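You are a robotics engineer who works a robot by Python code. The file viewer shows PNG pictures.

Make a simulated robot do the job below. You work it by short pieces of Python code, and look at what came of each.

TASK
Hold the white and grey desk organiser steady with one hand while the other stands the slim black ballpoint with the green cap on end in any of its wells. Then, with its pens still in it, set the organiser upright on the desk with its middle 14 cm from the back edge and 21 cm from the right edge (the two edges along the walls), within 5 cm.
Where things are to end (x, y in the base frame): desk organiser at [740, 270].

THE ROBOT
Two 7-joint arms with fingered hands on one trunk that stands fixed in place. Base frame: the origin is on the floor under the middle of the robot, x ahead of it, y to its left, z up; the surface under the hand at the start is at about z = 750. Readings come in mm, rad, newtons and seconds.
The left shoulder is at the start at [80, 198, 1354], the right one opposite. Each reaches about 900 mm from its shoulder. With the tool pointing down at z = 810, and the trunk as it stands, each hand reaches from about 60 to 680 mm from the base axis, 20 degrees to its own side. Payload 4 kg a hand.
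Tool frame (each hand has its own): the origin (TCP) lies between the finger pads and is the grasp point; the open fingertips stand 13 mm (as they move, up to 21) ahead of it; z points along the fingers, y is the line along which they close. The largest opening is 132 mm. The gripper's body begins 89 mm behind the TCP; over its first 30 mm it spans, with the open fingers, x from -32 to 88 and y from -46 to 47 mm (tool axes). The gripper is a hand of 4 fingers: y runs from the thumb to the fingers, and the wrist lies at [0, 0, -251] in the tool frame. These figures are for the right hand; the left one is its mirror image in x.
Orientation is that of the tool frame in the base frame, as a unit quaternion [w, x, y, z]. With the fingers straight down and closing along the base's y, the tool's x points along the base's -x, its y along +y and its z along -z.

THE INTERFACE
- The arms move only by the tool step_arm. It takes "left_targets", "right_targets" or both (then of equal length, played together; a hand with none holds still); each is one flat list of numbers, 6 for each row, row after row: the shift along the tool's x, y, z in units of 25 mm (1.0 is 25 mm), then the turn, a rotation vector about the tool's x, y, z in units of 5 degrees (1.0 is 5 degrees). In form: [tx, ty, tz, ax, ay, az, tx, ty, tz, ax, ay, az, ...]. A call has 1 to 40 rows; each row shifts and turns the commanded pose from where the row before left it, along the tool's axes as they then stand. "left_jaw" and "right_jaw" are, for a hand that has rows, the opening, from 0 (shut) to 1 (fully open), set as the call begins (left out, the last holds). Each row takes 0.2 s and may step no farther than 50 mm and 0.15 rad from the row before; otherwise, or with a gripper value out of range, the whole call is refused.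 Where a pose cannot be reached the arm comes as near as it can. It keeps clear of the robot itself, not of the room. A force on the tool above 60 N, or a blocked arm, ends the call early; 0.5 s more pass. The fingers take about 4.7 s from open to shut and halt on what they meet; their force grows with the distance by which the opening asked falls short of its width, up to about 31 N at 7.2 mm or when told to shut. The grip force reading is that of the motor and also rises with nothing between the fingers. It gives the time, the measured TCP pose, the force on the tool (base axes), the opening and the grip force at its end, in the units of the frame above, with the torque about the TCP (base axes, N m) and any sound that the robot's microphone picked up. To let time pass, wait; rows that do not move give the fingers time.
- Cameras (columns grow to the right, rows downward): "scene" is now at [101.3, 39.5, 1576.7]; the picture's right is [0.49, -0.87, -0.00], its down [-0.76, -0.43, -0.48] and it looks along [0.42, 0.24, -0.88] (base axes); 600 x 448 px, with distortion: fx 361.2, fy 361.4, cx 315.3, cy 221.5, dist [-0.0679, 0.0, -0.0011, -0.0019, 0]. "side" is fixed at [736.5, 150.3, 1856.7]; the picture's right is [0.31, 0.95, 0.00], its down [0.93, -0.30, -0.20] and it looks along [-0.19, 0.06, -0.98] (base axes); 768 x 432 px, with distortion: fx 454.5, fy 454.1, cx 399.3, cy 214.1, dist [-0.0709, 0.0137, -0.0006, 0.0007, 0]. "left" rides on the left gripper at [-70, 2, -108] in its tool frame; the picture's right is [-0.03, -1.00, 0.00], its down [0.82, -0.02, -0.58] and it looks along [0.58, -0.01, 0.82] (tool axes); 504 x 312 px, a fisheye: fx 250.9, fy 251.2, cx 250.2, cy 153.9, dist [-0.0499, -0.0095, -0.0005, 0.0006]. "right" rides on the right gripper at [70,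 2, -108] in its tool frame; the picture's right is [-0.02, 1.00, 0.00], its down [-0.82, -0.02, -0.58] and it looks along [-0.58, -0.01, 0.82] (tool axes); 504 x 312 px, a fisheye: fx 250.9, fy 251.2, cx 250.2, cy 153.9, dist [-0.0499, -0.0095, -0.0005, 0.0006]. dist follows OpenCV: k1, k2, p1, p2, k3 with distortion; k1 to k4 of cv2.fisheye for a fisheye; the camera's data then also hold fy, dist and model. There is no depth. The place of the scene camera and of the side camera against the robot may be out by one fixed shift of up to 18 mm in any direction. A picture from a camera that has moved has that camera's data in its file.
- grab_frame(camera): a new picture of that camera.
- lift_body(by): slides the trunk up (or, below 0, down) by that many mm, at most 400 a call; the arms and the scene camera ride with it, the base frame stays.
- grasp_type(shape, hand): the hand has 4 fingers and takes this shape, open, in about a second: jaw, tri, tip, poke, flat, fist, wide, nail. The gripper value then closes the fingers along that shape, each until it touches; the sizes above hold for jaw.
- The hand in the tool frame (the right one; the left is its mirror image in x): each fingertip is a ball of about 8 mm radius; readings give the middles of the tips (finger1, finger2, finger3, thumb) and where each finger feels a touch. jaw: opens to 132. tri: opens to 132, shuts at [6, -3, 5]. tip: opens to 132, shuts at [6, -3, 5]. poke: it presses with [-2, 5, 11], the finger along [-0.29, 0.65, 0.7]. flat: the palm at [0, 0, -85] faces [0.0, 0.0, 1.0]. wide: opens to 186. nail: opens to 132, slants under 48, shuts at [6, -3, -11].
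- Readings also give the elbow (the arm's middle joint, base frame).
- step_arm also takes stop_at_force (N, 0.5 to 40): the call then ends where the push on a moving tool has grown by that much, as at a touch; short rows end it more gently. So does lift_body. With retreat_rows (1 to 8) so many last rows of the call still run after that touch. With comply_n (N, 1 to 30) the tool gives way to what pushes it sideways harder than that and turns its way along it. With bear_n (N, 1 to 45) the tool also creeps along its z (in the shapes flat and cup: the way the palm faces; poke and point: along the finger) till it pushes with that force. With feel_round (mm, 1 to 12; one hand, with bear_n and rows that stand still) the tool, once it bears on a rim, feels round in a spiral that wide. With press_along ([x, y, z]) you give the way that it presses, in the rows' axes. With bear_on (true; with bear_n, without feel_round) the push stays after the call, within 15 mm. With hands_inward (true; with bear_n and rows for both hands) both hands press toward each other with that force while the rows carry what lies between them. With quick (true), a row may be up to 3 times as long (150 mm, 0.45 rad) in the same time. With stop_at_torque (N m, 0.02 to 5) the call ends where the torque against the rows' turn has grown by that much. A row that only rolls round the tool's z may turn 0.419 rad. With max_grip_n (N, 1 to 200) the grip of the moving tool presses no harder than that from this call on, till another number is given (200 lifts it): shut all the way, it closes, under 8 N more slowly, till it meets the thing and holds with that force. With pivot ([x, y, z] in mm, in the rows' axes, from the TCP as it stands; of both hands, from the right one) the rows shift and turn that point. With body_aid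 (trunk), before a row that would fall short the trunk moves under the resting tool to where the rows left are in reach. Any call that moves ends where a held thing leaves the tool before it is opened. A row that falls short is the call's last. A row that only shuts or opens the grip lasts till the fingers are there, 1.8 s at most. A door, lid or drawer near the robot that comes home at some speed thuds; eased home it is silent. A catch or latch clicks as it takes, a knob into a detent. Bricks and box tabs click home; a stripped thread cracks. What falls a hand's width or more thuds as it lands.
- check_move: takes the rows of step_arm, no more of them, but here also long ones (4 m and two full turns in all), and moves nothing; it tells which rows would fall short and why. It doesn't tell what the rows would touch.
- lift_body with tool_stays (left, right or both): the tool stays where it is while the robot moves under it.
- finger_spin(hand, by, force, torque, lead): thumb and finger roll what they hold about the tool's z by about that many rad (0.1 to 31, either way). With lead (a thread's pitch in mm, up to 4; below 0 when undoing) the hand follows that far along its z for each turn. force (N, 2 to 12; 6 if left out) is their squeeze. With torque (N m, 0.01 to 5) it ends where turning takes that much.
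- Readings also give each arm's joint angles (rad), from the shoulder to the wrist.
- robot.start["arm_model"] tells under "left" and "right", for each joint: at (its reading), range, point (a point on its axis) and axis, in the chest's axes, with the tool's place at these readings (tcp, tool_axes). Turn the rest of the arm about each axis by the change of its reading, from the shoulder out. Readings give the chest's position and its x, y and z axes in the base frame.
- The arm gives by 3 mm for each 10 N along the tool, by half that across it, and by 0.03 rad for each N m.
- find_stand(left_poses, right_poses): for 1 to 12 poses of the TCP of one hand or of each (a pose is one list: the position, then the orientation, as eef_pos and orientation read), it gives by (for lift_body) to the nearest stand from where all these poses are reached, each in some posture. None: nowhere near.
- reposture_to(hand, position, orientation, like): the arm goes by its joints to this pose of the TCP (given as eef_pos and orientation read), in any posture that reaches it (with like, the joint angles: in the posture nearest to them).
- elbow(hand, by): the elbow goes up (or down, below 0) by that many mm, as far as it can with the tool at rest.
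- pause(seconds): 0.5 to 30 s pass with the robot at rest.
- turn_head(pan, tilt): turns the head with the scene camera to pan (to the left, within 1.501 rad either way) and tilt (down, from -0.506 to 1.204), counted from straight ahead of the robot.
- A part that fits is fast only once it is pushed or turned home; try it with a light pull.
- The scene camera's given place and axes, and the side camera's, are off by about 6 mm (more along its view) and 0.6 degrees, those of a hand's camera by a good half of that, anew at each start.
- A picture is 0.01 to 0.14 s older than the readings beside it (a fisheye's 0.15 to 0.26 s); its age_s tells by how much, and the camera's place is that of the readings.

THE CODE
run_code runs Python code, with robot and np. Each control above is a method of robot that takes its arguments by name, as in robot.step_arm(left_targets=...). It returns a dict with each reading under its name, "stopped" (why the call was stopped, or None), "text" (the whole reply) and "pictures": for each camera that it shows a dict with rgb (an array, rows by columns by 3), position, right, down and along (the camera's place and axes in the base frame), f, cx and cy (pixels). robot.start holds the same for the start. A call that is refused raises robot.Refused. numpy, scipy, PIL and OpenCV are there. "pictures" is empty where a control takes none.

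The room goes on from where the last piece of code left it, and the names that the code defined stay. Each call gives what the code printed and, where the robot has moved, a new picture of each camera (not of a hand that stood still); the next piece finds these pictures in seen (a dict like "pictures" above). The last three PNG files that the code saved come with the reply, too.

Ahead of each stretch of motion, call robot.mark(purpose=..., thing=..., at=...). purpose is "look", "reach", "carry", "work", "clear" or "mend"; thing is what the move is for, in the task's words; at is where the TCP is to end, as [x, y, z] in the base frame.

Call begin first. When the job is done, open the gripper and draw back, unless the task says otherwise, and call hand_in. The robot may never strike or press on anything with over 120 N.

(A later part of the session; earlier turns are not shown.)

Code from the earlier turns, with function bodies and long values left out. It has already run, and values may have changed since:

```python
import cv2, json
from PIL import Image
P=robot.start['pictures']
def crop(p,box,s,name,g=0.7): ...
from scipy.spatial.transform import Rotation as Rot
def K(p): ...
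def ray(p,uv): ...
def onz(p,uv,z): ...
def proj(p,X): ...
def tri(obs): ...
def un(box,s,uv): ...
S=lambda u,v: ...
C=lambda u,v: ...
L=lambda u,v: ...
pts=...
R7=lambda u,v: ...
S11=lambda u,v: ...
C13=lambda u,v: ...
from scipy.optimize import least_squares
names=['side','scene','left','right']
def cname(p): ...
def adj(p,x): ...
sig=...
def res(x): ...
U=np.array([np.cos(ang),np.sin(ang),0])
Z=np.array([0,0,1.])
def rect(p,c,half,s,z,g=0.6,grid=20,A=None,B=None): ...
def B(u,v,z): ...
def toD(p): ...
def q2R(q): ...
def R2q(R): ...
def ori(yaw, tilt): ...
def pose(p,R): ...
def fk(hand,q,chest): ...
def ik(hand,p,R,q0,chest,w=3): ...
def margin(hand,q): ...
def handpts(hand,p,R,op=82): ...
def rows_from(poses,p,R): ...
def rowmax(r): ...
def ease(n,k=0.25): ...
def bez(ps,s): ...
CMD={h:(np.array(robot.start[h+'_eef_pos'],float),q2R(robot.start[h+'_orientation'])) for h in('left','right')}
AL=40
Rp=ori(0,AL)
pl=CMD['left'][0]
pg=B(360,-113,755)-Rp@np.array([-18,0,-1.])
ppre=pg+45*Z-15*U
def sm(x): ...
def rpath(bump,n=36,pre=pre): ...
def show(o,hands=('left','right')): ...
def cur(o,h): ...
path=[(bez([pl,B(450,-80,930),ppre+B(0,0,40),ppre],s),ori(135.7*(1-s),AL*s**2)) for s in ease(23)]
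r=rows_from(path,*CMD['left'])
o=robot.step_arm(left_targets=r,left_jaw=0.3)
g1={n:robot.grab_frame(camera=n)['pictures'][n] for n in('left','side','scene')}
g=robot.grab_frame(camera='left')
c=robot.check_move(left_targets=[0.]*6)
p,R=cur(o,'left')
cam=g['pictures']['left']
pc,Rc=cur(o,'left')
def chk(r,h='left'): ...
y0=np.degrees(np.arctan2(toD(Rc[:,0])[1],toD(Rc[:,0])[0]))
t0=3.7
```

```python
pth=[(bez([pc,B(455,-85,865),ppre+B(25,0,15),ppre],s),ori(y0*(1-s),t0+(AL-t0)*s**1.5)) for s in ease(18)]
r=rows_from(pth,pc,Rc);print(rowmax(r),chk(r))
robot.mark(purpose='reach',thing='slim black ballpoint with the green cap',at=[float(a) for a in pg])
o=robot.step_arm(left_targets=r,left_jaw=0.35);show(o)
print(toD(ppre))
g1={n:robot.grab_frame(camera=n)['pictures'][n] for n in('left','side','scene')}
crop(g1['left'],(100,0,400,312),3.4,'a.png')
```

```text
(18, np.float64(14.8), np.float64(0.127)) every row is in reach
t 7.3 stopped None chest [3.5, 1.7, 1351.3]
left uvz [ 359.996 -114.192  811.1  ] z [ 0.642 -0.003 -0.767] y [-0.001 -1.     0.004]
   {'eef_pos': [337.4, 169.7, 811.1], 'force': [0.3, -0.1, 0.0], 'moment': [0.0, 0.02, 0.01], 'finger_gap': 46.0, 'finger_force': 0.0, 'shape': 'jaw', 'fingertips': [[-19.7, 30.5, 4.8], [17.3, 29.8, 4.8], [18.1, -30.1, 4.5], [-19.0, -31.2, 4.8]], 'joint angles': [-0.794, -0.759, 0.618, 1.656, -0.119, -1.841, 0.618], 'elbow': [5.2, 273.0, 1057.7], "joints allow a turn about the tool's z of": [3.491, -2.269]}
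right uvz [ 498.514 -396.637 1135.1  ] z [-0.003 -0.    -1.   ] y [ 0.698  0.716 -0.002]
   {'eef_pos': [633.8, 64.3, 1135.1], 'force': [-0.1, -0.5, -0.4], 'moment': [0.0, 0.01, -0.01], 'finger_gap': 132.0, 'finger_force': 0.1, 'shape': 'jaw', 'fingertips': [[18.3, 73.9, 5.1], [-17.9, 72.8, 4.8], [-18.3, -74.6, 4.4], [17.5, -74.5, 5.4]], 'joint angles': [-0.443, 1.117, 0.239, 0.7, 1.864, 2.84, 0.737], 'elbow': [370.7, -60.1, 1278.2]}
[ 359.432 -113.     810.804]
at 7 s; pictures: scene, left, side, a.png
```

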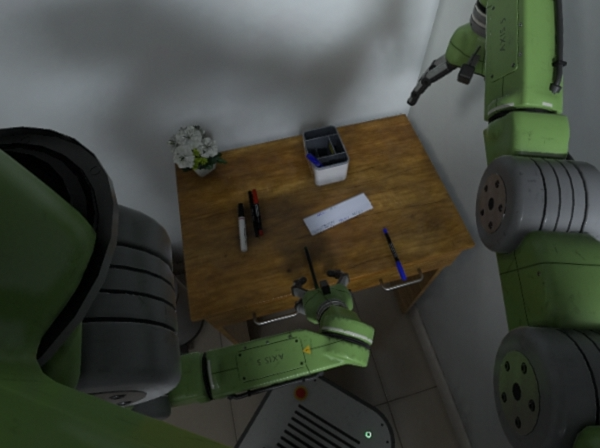

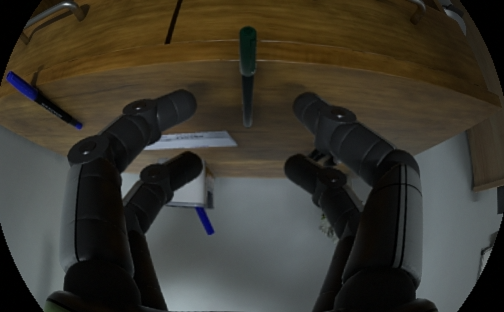

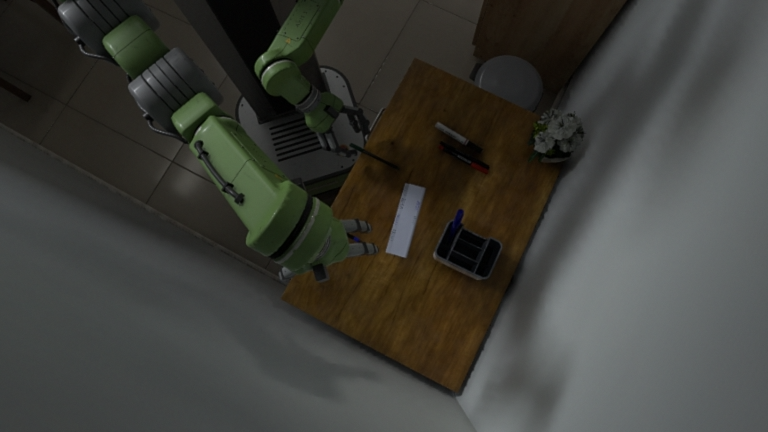

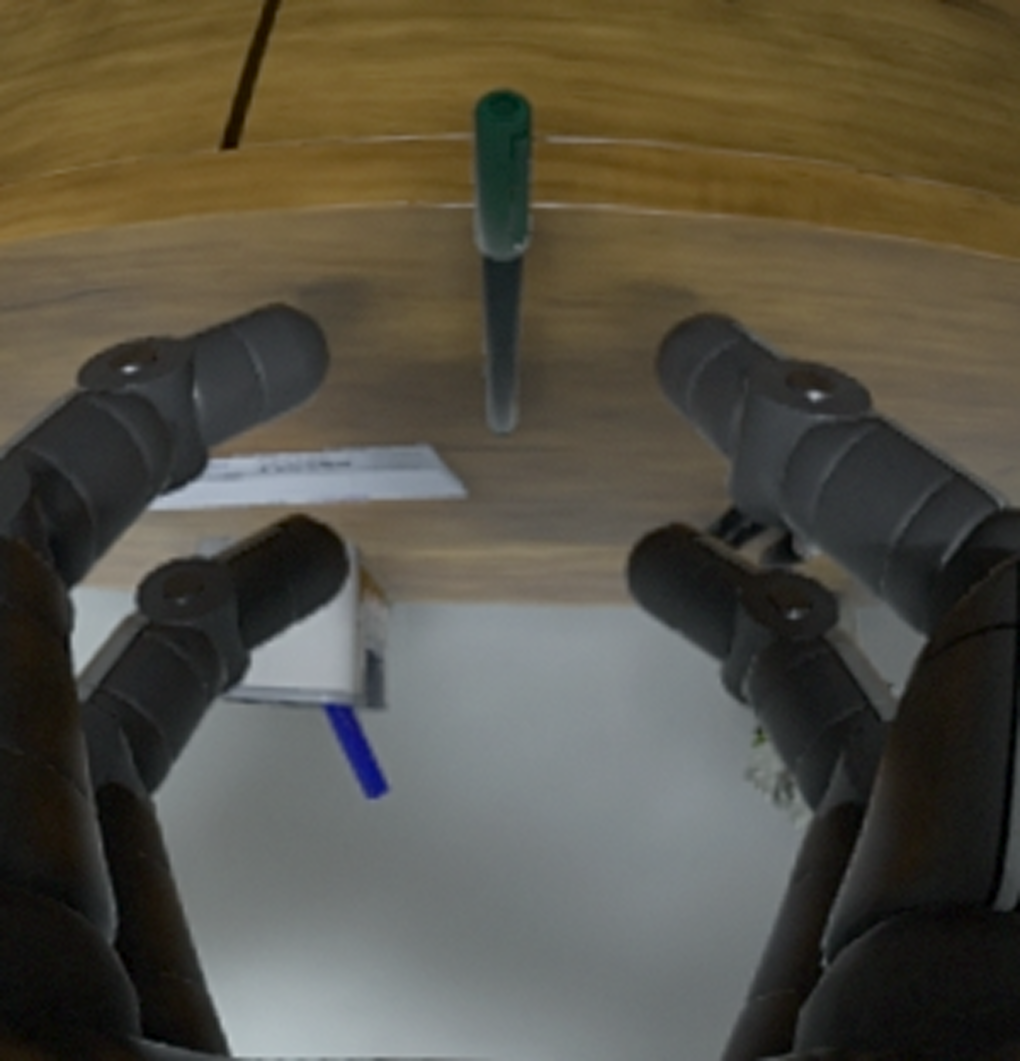

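```python
c1=g1['left'];T=lambda c,u,v:(c,un((100,0),3.4,(u,v)))
for nm,ob in (('capend',[T(cam,871,69),T(c1,503,106),L(507,443)]),('capbase',[T(cam,770,42),T(c1,504,234),L(461,358)]),('tip',[T(c1,502,419),L(268,88)])):
    X,e=tri(ob);print(nm,toD(X),e)
    if len(ob)>2: X,e=tri(ob[:2]);print('   ',toD(X),e)
print('edge',[toD(onz(*T(c1,u,v),750)) for u,v in((440,203),(570,205))],toD(onz(*T(cam,762,100),750)))
p,R=cur(o,'left')
for uv,x in (((274,358),-19),((712,366),-19),((300,560),18),((672,570),18)):
    oo,d=ray(*T(c1,*uv));oo=R.T@(oo-p);d=R.T@d;print(oo+d*(x-oo[0])/d[0])
print('cam',toD(c1['position']))
for a,b,v in((475,532,130),(484,523,280)):
    print(toD(onz(*T(c1,a,v),755)),toD(onz(*T(c1,b,v),755)))
crop(c1,(215,10,285,140),8,'a.png',0.5)
crop(cam,(290,0,370,40),13,'b.png',0.5)
crop(c1,(150,140,240,245),10,'c.png',0.5)
```

```text
capend [ 341.678 -115.738  752.048] [0.5, 1.4, 1.8]
    [ 342.085 -116.614  752.067] [0.5, 0.5]
capbase [ 380.314 -115.624  752.911] [1.3, 0.9, 1.5]
    [ 381.39  -115.989  752.043] [0.5, 0.5]
tip [ 488.534 -114.893  749.694] [1.2, 1.2]
edge [array([ 373.466, -129.231,  750.   ]), array([ 373.133, -103.732,  750.   ])] [379.38  -92.963 750.   ]
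[-19.     35.376   1.972]
[-19.    -28.737   1.956]
[18.    35.394  1.673]
[ 18.    -27.224   0.931]
cam [ 236.829 -115.839  850.9  ]
[ 345.209 -121.667  755.   ] [ 344.885 -112.242  755.   ]
[ 395.099 -120.61   755.   ] [ 394.721 -112.237  755.   ]
at 7 s; pictures: a.png, b.png, c.png
```

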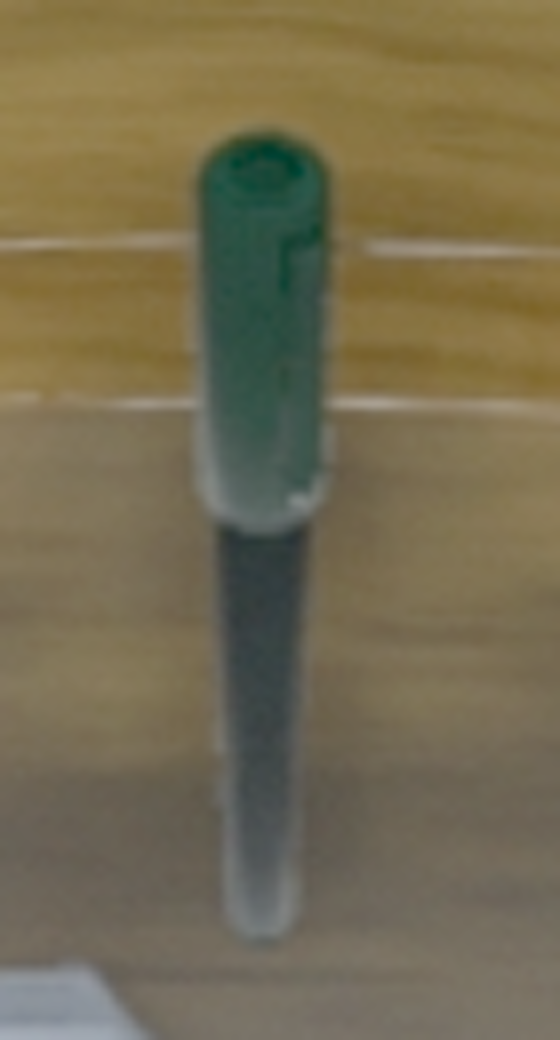

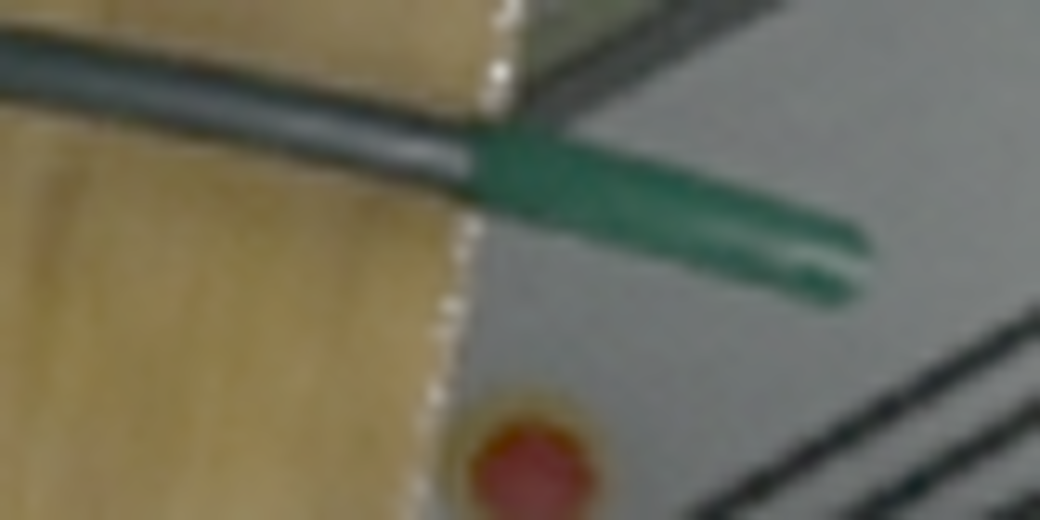

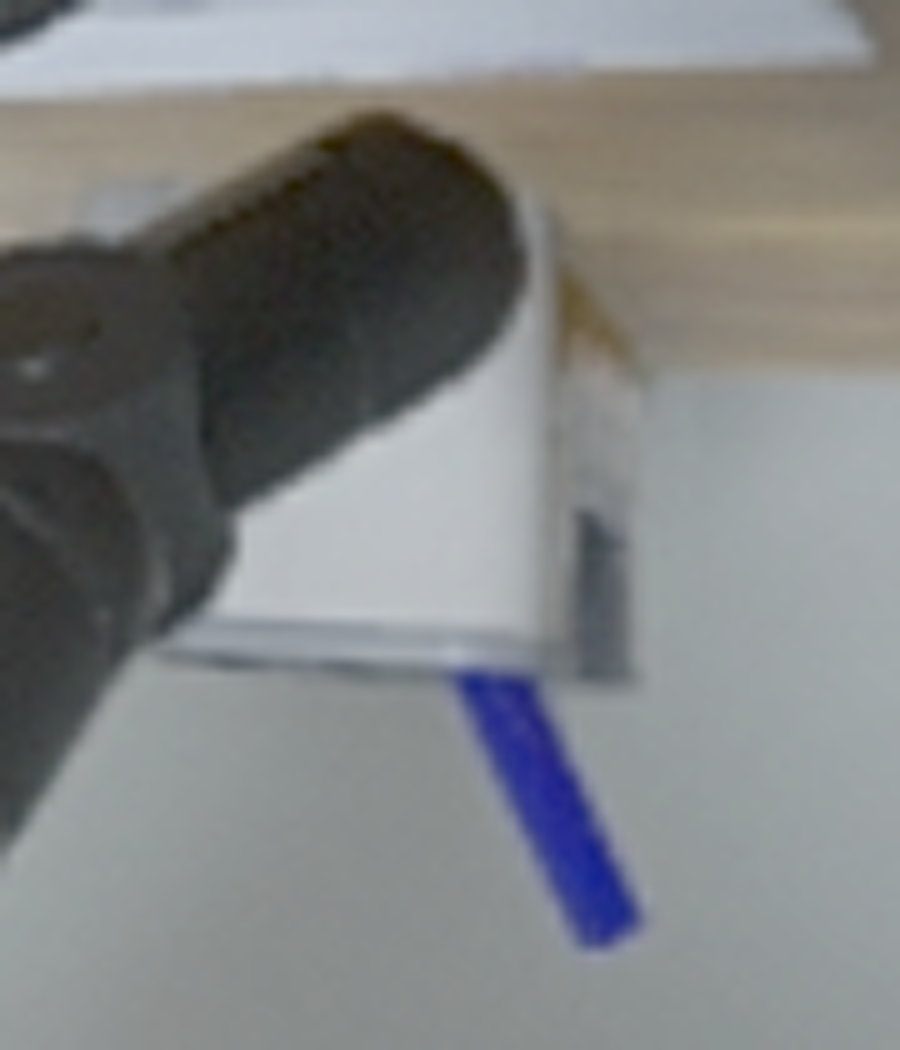

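```python
def balls(c,p,R,tips,box,s,name=None,rad=8,extra=()):
    a=c['rgb'][box[1]:box[3],box[0]:box[2]];a=(255*(a/255.)**0.5).astype(np.uint8)
    a=cv2.resize(a,None,fx=s,fy=s,interpolation=cv2.INTER_CUBIC)
    for t in tips:
        X=p+R@np.array(t);d=X-c['position'];d/=np.linalg.norm(d);e1=np.cross(d,c['right']);e1/=np.linalg.norm(e1);e2=np.cross(d,e1)
        ring=[X+rad*(np.cos(w)*e1+np.sin(w)*e2) for w in np.linspace(0,6.28,30)]+[X]
        for u,v in proj(c,ring): cv2.circle(a,(int((u-box[0]+.5)*s),int((v-box[1]+.5)*s)),2,(255,0,0),-1)
    if len(extra):
        for u,v in proj(c,extra): cv2.circle(a,(int((u-box[0]+.5)*s),int((v-box[1]+.5)*s)),2,(0,255,255),-1)
    if name: Image.fromarray(a).save(name)
    return a
balls(c1,p,R,o['left_fingertips'],(150,75,350,200),6,'a.png')
balls(P['left'],*cur(robot.start,'left'),robot.start['left_fingertips'],(70,80,430,200),4,'b.png')
_=balls(P['right'],*cur(robot.start,'right'),robot.start['right_fingertips'],(70,80,430,200),4,'c.png')
```

```text
at 7 s; pictures: a.png, b.png, c.png
```

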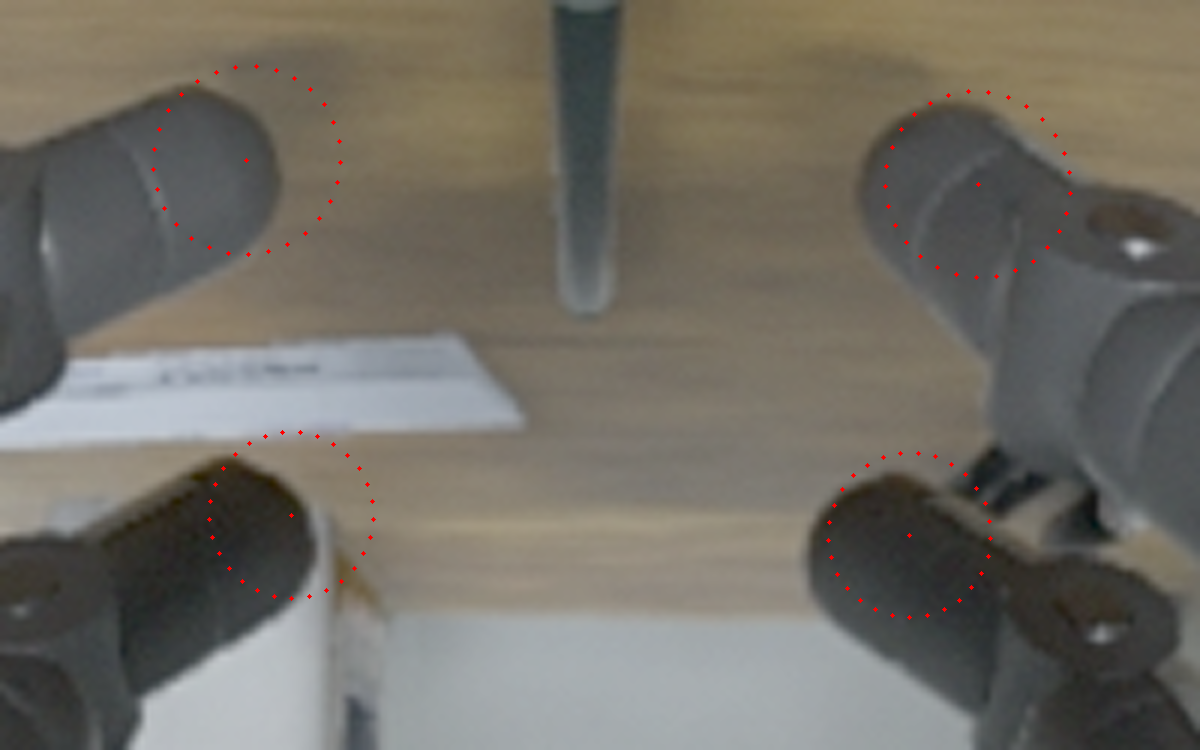

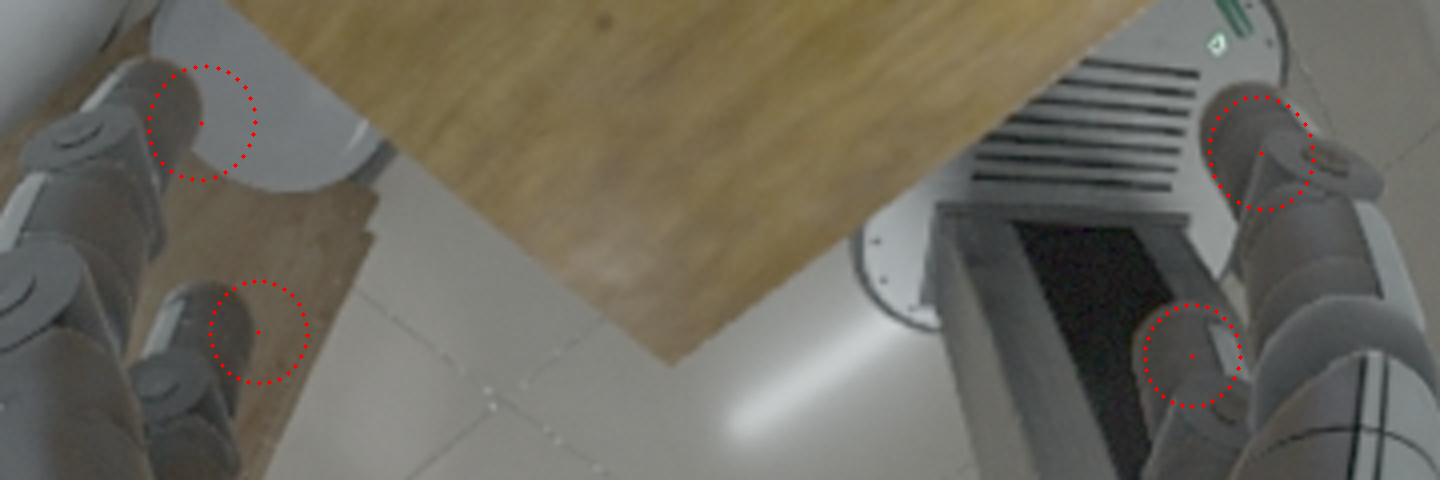

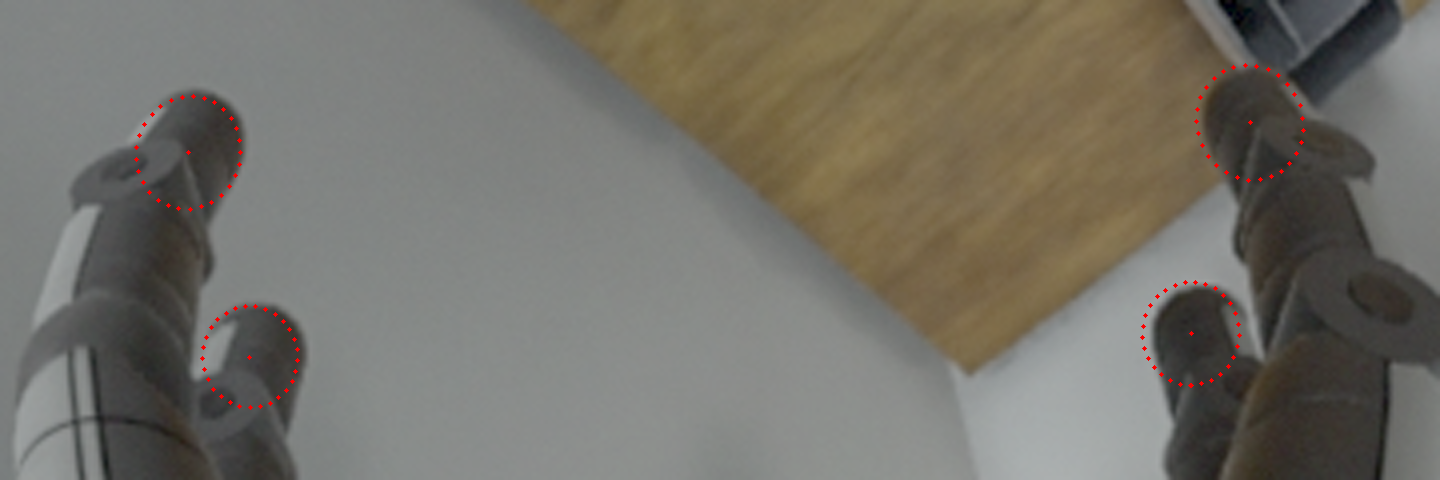

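```python
def adjc(p,x):
    M=np.stack([p['right'],p['down'],p['along']],1);q=dict(p)
    q['position']=p['position']+M@x[:3];M2=M@Rot.from_rotvec(x[3:6]).as_matrix()
    q['right'],q['down'],q['along']=M2.T;return q
def kind(p):
    if p['model']!='fisheye': return 'side' if p['f']>400 else 'scene'
    return p.get('hand','right' if p is P['right'] else 'left')
M2x=lambda u,v:(cam,un((0,0),2,(u,v)))
M13=lambda u,v:(cam,un((290,0),13,(u,v)))
N8=lambda u,v:(c1,un((215,10),8,(u,v)))
pts2={k:list(v) for k,v in pts.items()}
pts2['capend']+=[M13(862,268),N8(265,172)]
pts2['capbase']=[M13(474,166),N8(265,472),L(461,358)]
pts2['tip']+=[N8(262,908)]
pts2['knot']+=[T(cam,582,154)]
pts2['redend']+=[M2x(171,146)]
pts2['redtail']+=[M2x(355,150)]
pts2['paper1']+=[T(c1,428,446)];pts2['paper2']+=[T(c1,468,494)]
pts2['bluetop']+=[(c1,un((150,140),10,(603,918)))]
fixed=[]
for c,(pp,RR),tips,box,s,uvs in (
 (P['left'],cur(robot.start,'left'),[[-18,74,5],[18,74,5],[18,-74,5],[-18,-74,5]],(70,80),4,[(150,113),(205,332),(1182,352),(1254,141)]),
 (c1,cur(o,'left'),[[-19,30.7,5],[18,30.4,5],[18,-30.5,5],[-18.5,-31,5]],(150,75),6,[(192,175),(238,538),(885,555),(946,190)]),
 (P['right'],cur(robot.start,'right'),[[18,74,5],[-18,74,5],[-18,-74,5],[18,-74,5]],(70,80),4,[(1254,123),(1200,336),(258,355),(194,145)])):
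    for t,uv in zip(tips,uvs): fixed.append((c,un(box,s,uv),pp+RR@np.array(t)))
def BA(pts2,fixed):
    keys=list(pts2);X0=np.array([tri(pts2[k])[0] for k in keys])
    def res(x):
        cal={n:x[6*i:6*i+6] for i,n in enumerate(names)};X=x[24:].reshape(-1,3);r=[];cache={}
        def A(p):
            if id(p) not in cache: cache[id(p)]=adjc(p,cal[kind(p)])
            return cache[id(p)]
        for n in names: r+=list(cal[n]/sig[n])
        for k,Xk in zip(keys,X):
            for p,uv in pts2[k]: r+=list((proj(A(p),Xk)[0]-uv)/(1.0 if p['model']=='fisheye' else 0.6))
        for p,uv,Xk in fixed: r+=list((proj(A(p),Xk)[0]-uv)/1.5)
        for k in ['paper1','paper2','paper3','paper4','BR','FR']: r.append((X[keys.index(k)][2]-X[keys.index('knot')][2])/1.0)
        r.append((X[keys.index('knot')][2]-750)/5)
        return np.array(r)
    s=least_squares(res,np.r_[np.zeros(24),X0.ravel()],loss='soft_l1',x_scale='jac')
    return {n:s.x[6*i:6*i+6] for i,n in enumerate(names)},dict(zip(keys,s.x[24:].reshape(-1,3))),s.cost
CAL,XX,cost=BA(pts2,fixed);print(cost,CAL)
for k in XX: print(k,toD(XX[k]))
def AC(p,n=None): return adjc(p,CAL[n or kind(p)])
zt=XX['knot'][2]
print('edge',[toD(onz(*T(AC(c1),u,v),zt)) for u,v in((440,203),(570,205))],toD(onz(*T(AC(cam),762,100),zt)))
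```

```text
24.014082685123917 {'side': array([ 4.567, 12.146, -2.173,  0.003,  0.001,  0.   ]), 'scene': array([-3.456,  0.626,  5.168,  0.009, -0.005, -0.005]), 'left': array([ 3.678, -0.989,  5.43 , -0.002,  0.001, -0.   ]), 'right': array([-0.802,  0.076, -0.232,  0.   ,  0.   , -0.   ])}
capend [ 341.566 -113.197  755.238]
tip [ 485.984 -112.701  751.171]
knot [434.96  -58.877 750.597]
paper1 [ 513.45  -136.706  750.442]
paper2 [ 563.912 -124.756  751.086]
paper3 [ 603.569 -304.273  750.765]
paper4 [ 552.544 -314.819  750.578]
BR [ 857.65  -530.314  750.153]
FR [ 381.64  -529.636  750.787]
bluetop [ 666.685 -169.81   875.427]
d1R [ 688.628 -273.805  832.156]
d1m [ 689.451 -248.03   829.996]
d1L [ 687.979 -190.409  830.868]
d2R [ 757.808 -272.38   830.141]
d2m [ 755.865 -246.401  831.344]
d2L [ 753.774 -181.975  832.119]
redend [684.619 -17.161 758.463]
redtail [545.795 -10.987 752.55 ]
whitetail [511.406  38.36  754.809]
capbase [ 379.196 -112.874  754.957]
edge [array([ 374.805, -124.978,  750.597]), array([ 374.443, -100.184,  750.597])] [376.816 -91.075 750.597]
at 7 s; pictures: none, as the robot has not moved
```

```python
pc,Rc=cur(o,'left')
PIN=np.array([-18.5,0,5.])
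pg=B(359,-113,753.8)-Rp@PIN
def slerp(Ra,Rb,s): return Ra@Rot.from_rotvec(s*Rot.from_matrix(Ra.T@Rb).as_rotvec()).as_matrix()
def line(pa,Ra,pb,Rb,n,k=0.35): return [(pa+(pb-pa)*s,slerp(Ra,Rb,s)) for s in ease(n,k)]
r=rows_from(line(pc,Rc,pg,Rp,7),pc,Rc)
robot.mark(purpose='reach',thing='slim black ballpoint with the green cap',at=[float(a) for a in pg])
o=robot.step_arm(left_targets=r);show(o,['left'])
pc,Rc=cur(o,'left');print(toD(pc+Rc@PIN))
def grab(n):
    c=robot.grab_frame(camera=n)['pictures'][n];c['hand']=n;return c
cam['hand']='left';c1['hand']='left'
c2=grab('left')
_=balls(AC(c2),pc,Rc,o['left_fingertips'],(150,60,350,220),5,'a.png',extra=[B(u,-113,755) for u in(341.5,359,379,486)])
```

```text
t 9.1 stopped None chest [3.5, 1.7, 1351.3]
left uvz [ 369.308 -112.381  770.3  ] z [ 0.646  0.003 -0.764] y [ 0.001 -1.    -0.003]
   {'eef_pos': [342.8, 177.5, 770.3], 'force': [0.0, 0.2, -0.8], 'moment': [-0.01, -0.03, -0.01], 'finger_gap': 46.0, 'finger_force': 0.1, 'shape': 'jaw', 'fingertips': [[-19.7, 30.5, 4.8], [17.3, 29.8, 4.8], [18.1, -30.1, 4.5], [-19.0, -31.2, 4.8]], 'joint angles': [-0.75, -0.689, 0.543, 1.545, -0.199, -1.696, 0.593], 'elbow': [9.1, 262.5, 1050.3], "joints allow a turn about the tool's z of": [3.491, -2.269]}
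[ 358.411 -112.345  754.536]
at 9 s; pictures: scene, left, side, a.png
```

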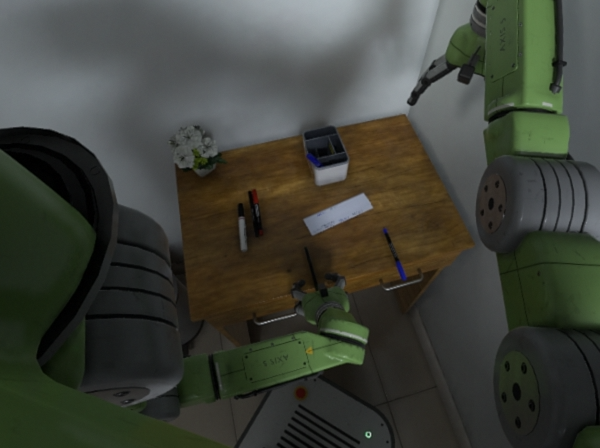

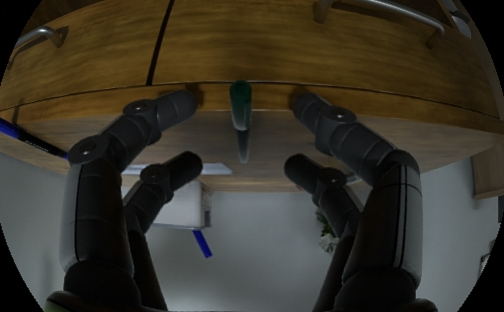

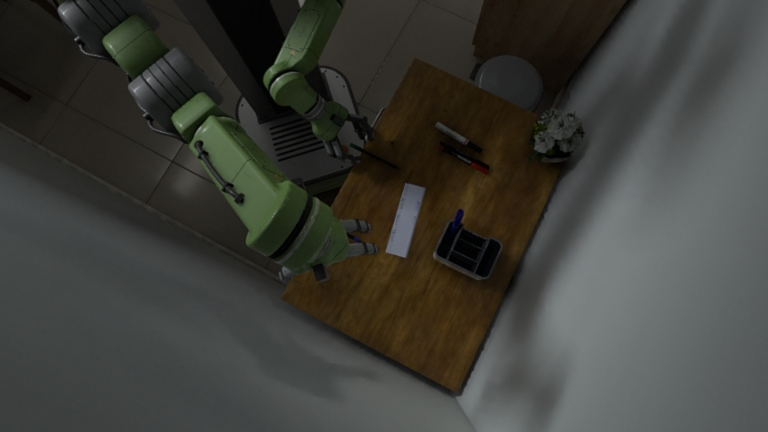

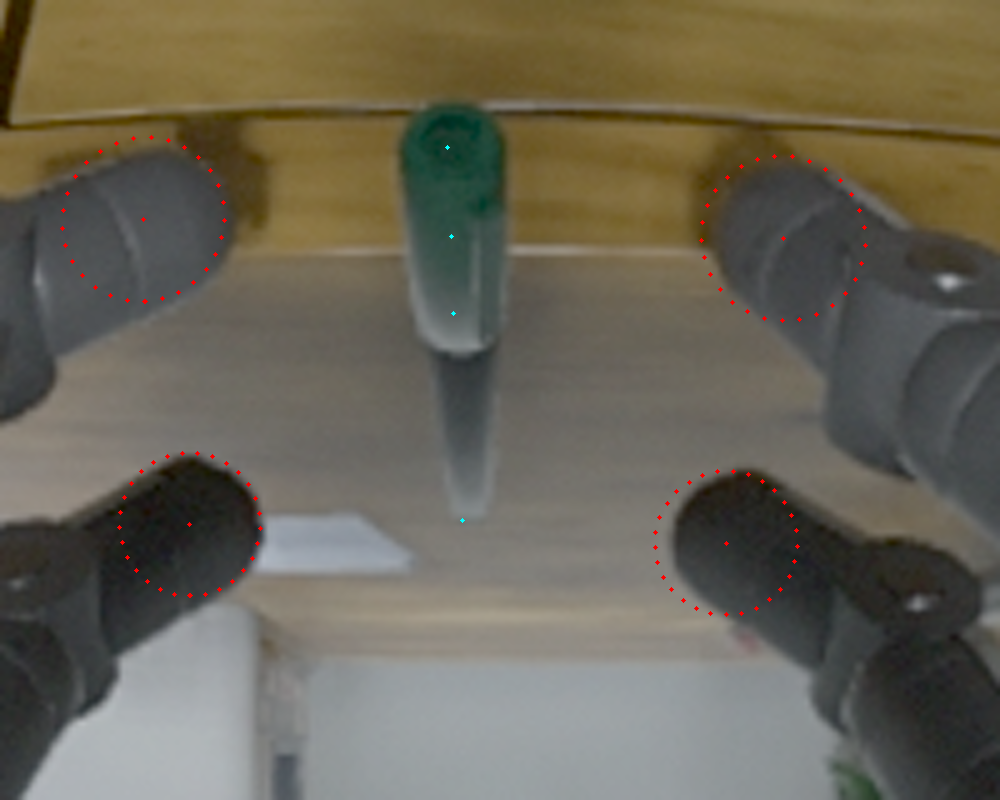

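```python
r=rows_from([(pc-0.8*Z,Rc)]*7,pc,Rc)
o=robot.step_arm(left_targets=r,left_jaw=0.0,max_grip_n=9);show(o,['left'])
print(o['text'][-400:])
pc,Rc=cur(o,'left');print(toD(pc+Rc@PIN))
c3=grab('left')
_=balls(AC(c3),pc,Rc,o['left_fingertips'],(150,60,350,220),5,'a.png',extra=[B(u,-113,755) for u in(341.5,359,379,486)])
```

```text
t 12.6 stopped None chest [3.5, 1.7, 1351.3]
left uvz [ 368.475 -113.664  769.9  ] z [ 0.646  0.003 -0.764] y [ 0.001 -1.    -0.003]
   {'eef_pos': [343.1, 176.0, 769.9], 'force': [-0.3, 0.3, 0.5], 'mean force': [0.05, -0.37, 0.32], 'moment': [0.01, -0.01, 0.0], 'finger_gap': 4.0, 'finger_force': 3.7, 'shape': 'jaw', 'fingertips': [[-17.2, 10.4, 4.9], [18.2, 6.2, 4.2], [17.9, -7.3, 3.8], [-17.2, -10.3, 4.7]], 'touch': [[-17.6, 6.4, 2.9], None, None, [-16.9, -4.1, 3.2]], 'joint angles': [-0.752, -0.686, 0.541, 1.543, -0.201, -1.695, 0.593], 'elbow': [10.3, 261.7, 1048.0], "joints allow a turn about the tool's z of": [3.491, -2.269]}
6, 4.4], [17.5, -74.5, 5.4]]
right_joint angles: [-0.443, 1.117, 0.239, 0.7, 1.864, 2.84, 0.737]
right_elbow: [370.7, -60.1, 1278.2]
left joints allow a turn about the tool's z of: [3.491, -2.269]
trunk travel left (down, up): [-761.0, 79.0]
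chest position: [3.5, 1.7, 1351.3]
chest axes: [[1.0, 0.0, -0.0021], [0.0, 1.0, -0.0009], [0.0021, 0.0009, 1.0]]
head pan, tilt: [0.51, 1.065]
stops so far: 1
[ 357.578 -113.628  754.136]
at 13 s; pictures: scene, left, side, a.png
```

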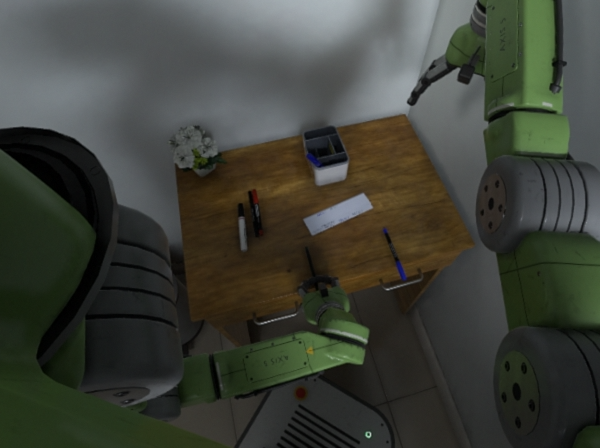

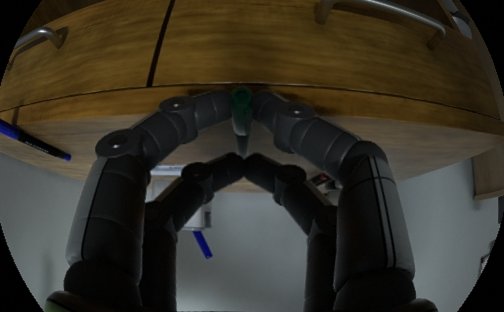

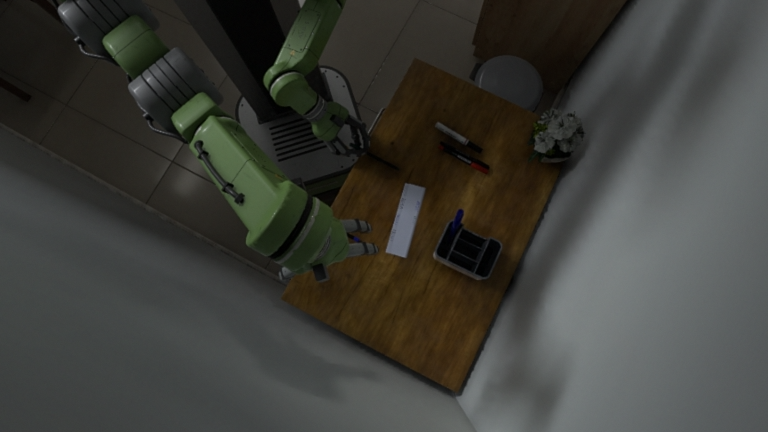

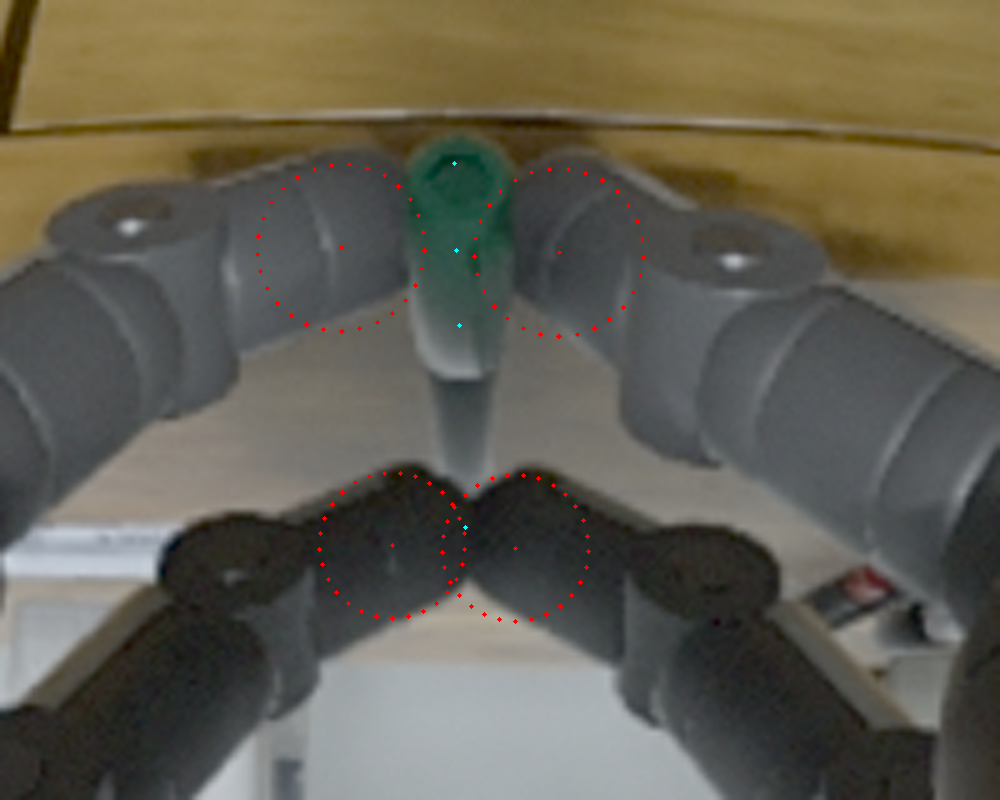

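```python
pup=pc+32*Z+6*U
robot.mark(purpose='carry',thing='slim black ballpoint with the green cap',at=[float(a) for a in pup])
o=robot.step_arm(left_targets=rows_from(line(pc,Rc,pup,Rc,5),pc,Rc));show(o,['left'])
pc,Rc=cur(o,'left');print(toD(pc+Rc@PIN))
c4=grab('left');s4=grab('side');h4=grab('scene')
PEN=[Rp.T@(B(u,-113,z)-pg) for u,z in((342.5,755.5),(359,755),(380,755),(487,753.5))]
ex=[pc+Rc@a for a in PEN]
_=balls(AC(c4),pc,Rc,o['left_fingertips'],(150,60,350,220),5,'a.png',extra=ex)
_=balls(AC(s4),pc,Rc,[],(320,110,430,190),9,'b.png',extra=ex)
_=balls(AC(h4),pc,Rc,[],(270,220,370,320),9,'c.png',extra=ex)
```

```text
t 14.1 stopped None chest [3.5, 1.7, 1351.3]
left uvz [ 375.534 -112.588  801.7  ] z [ 0.646  0.003 -0.764] y [ 0.001 -1.    -0.003]
   {'eef_pos': [347.4, 181.7, 801.7], 'force': [0.4, 0.6, 0.1], 'moment': [-0.01, 0.02, -0.02], 'finger_gap': 4.0, 'finger_force': 4.3, 'shape': 'jaw', 'fingertips': [[-17.2, 10.4, 4.9], [18.2, 6.2, 4.2], [17.9, -7.3, 3.8], [-17.2, -10.3, 4.7]], 'touch': [[-16.5, 5.7, 2.5], None, None, [-17.1, -4.3, 3.3]], 'joint angles': [-0.717, -0.742, 0.597, 1.63, -0.166, -1.756, 0.536], 'elbow': [5.5, 264.4, 1056.3], "joints allow a turn about the tool's z of": [3.491, -2.443]}
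[ 364.637 -112.552  785.936]
at 14 s; pictures: scene, left, side, a.png, b.png, c.png
```

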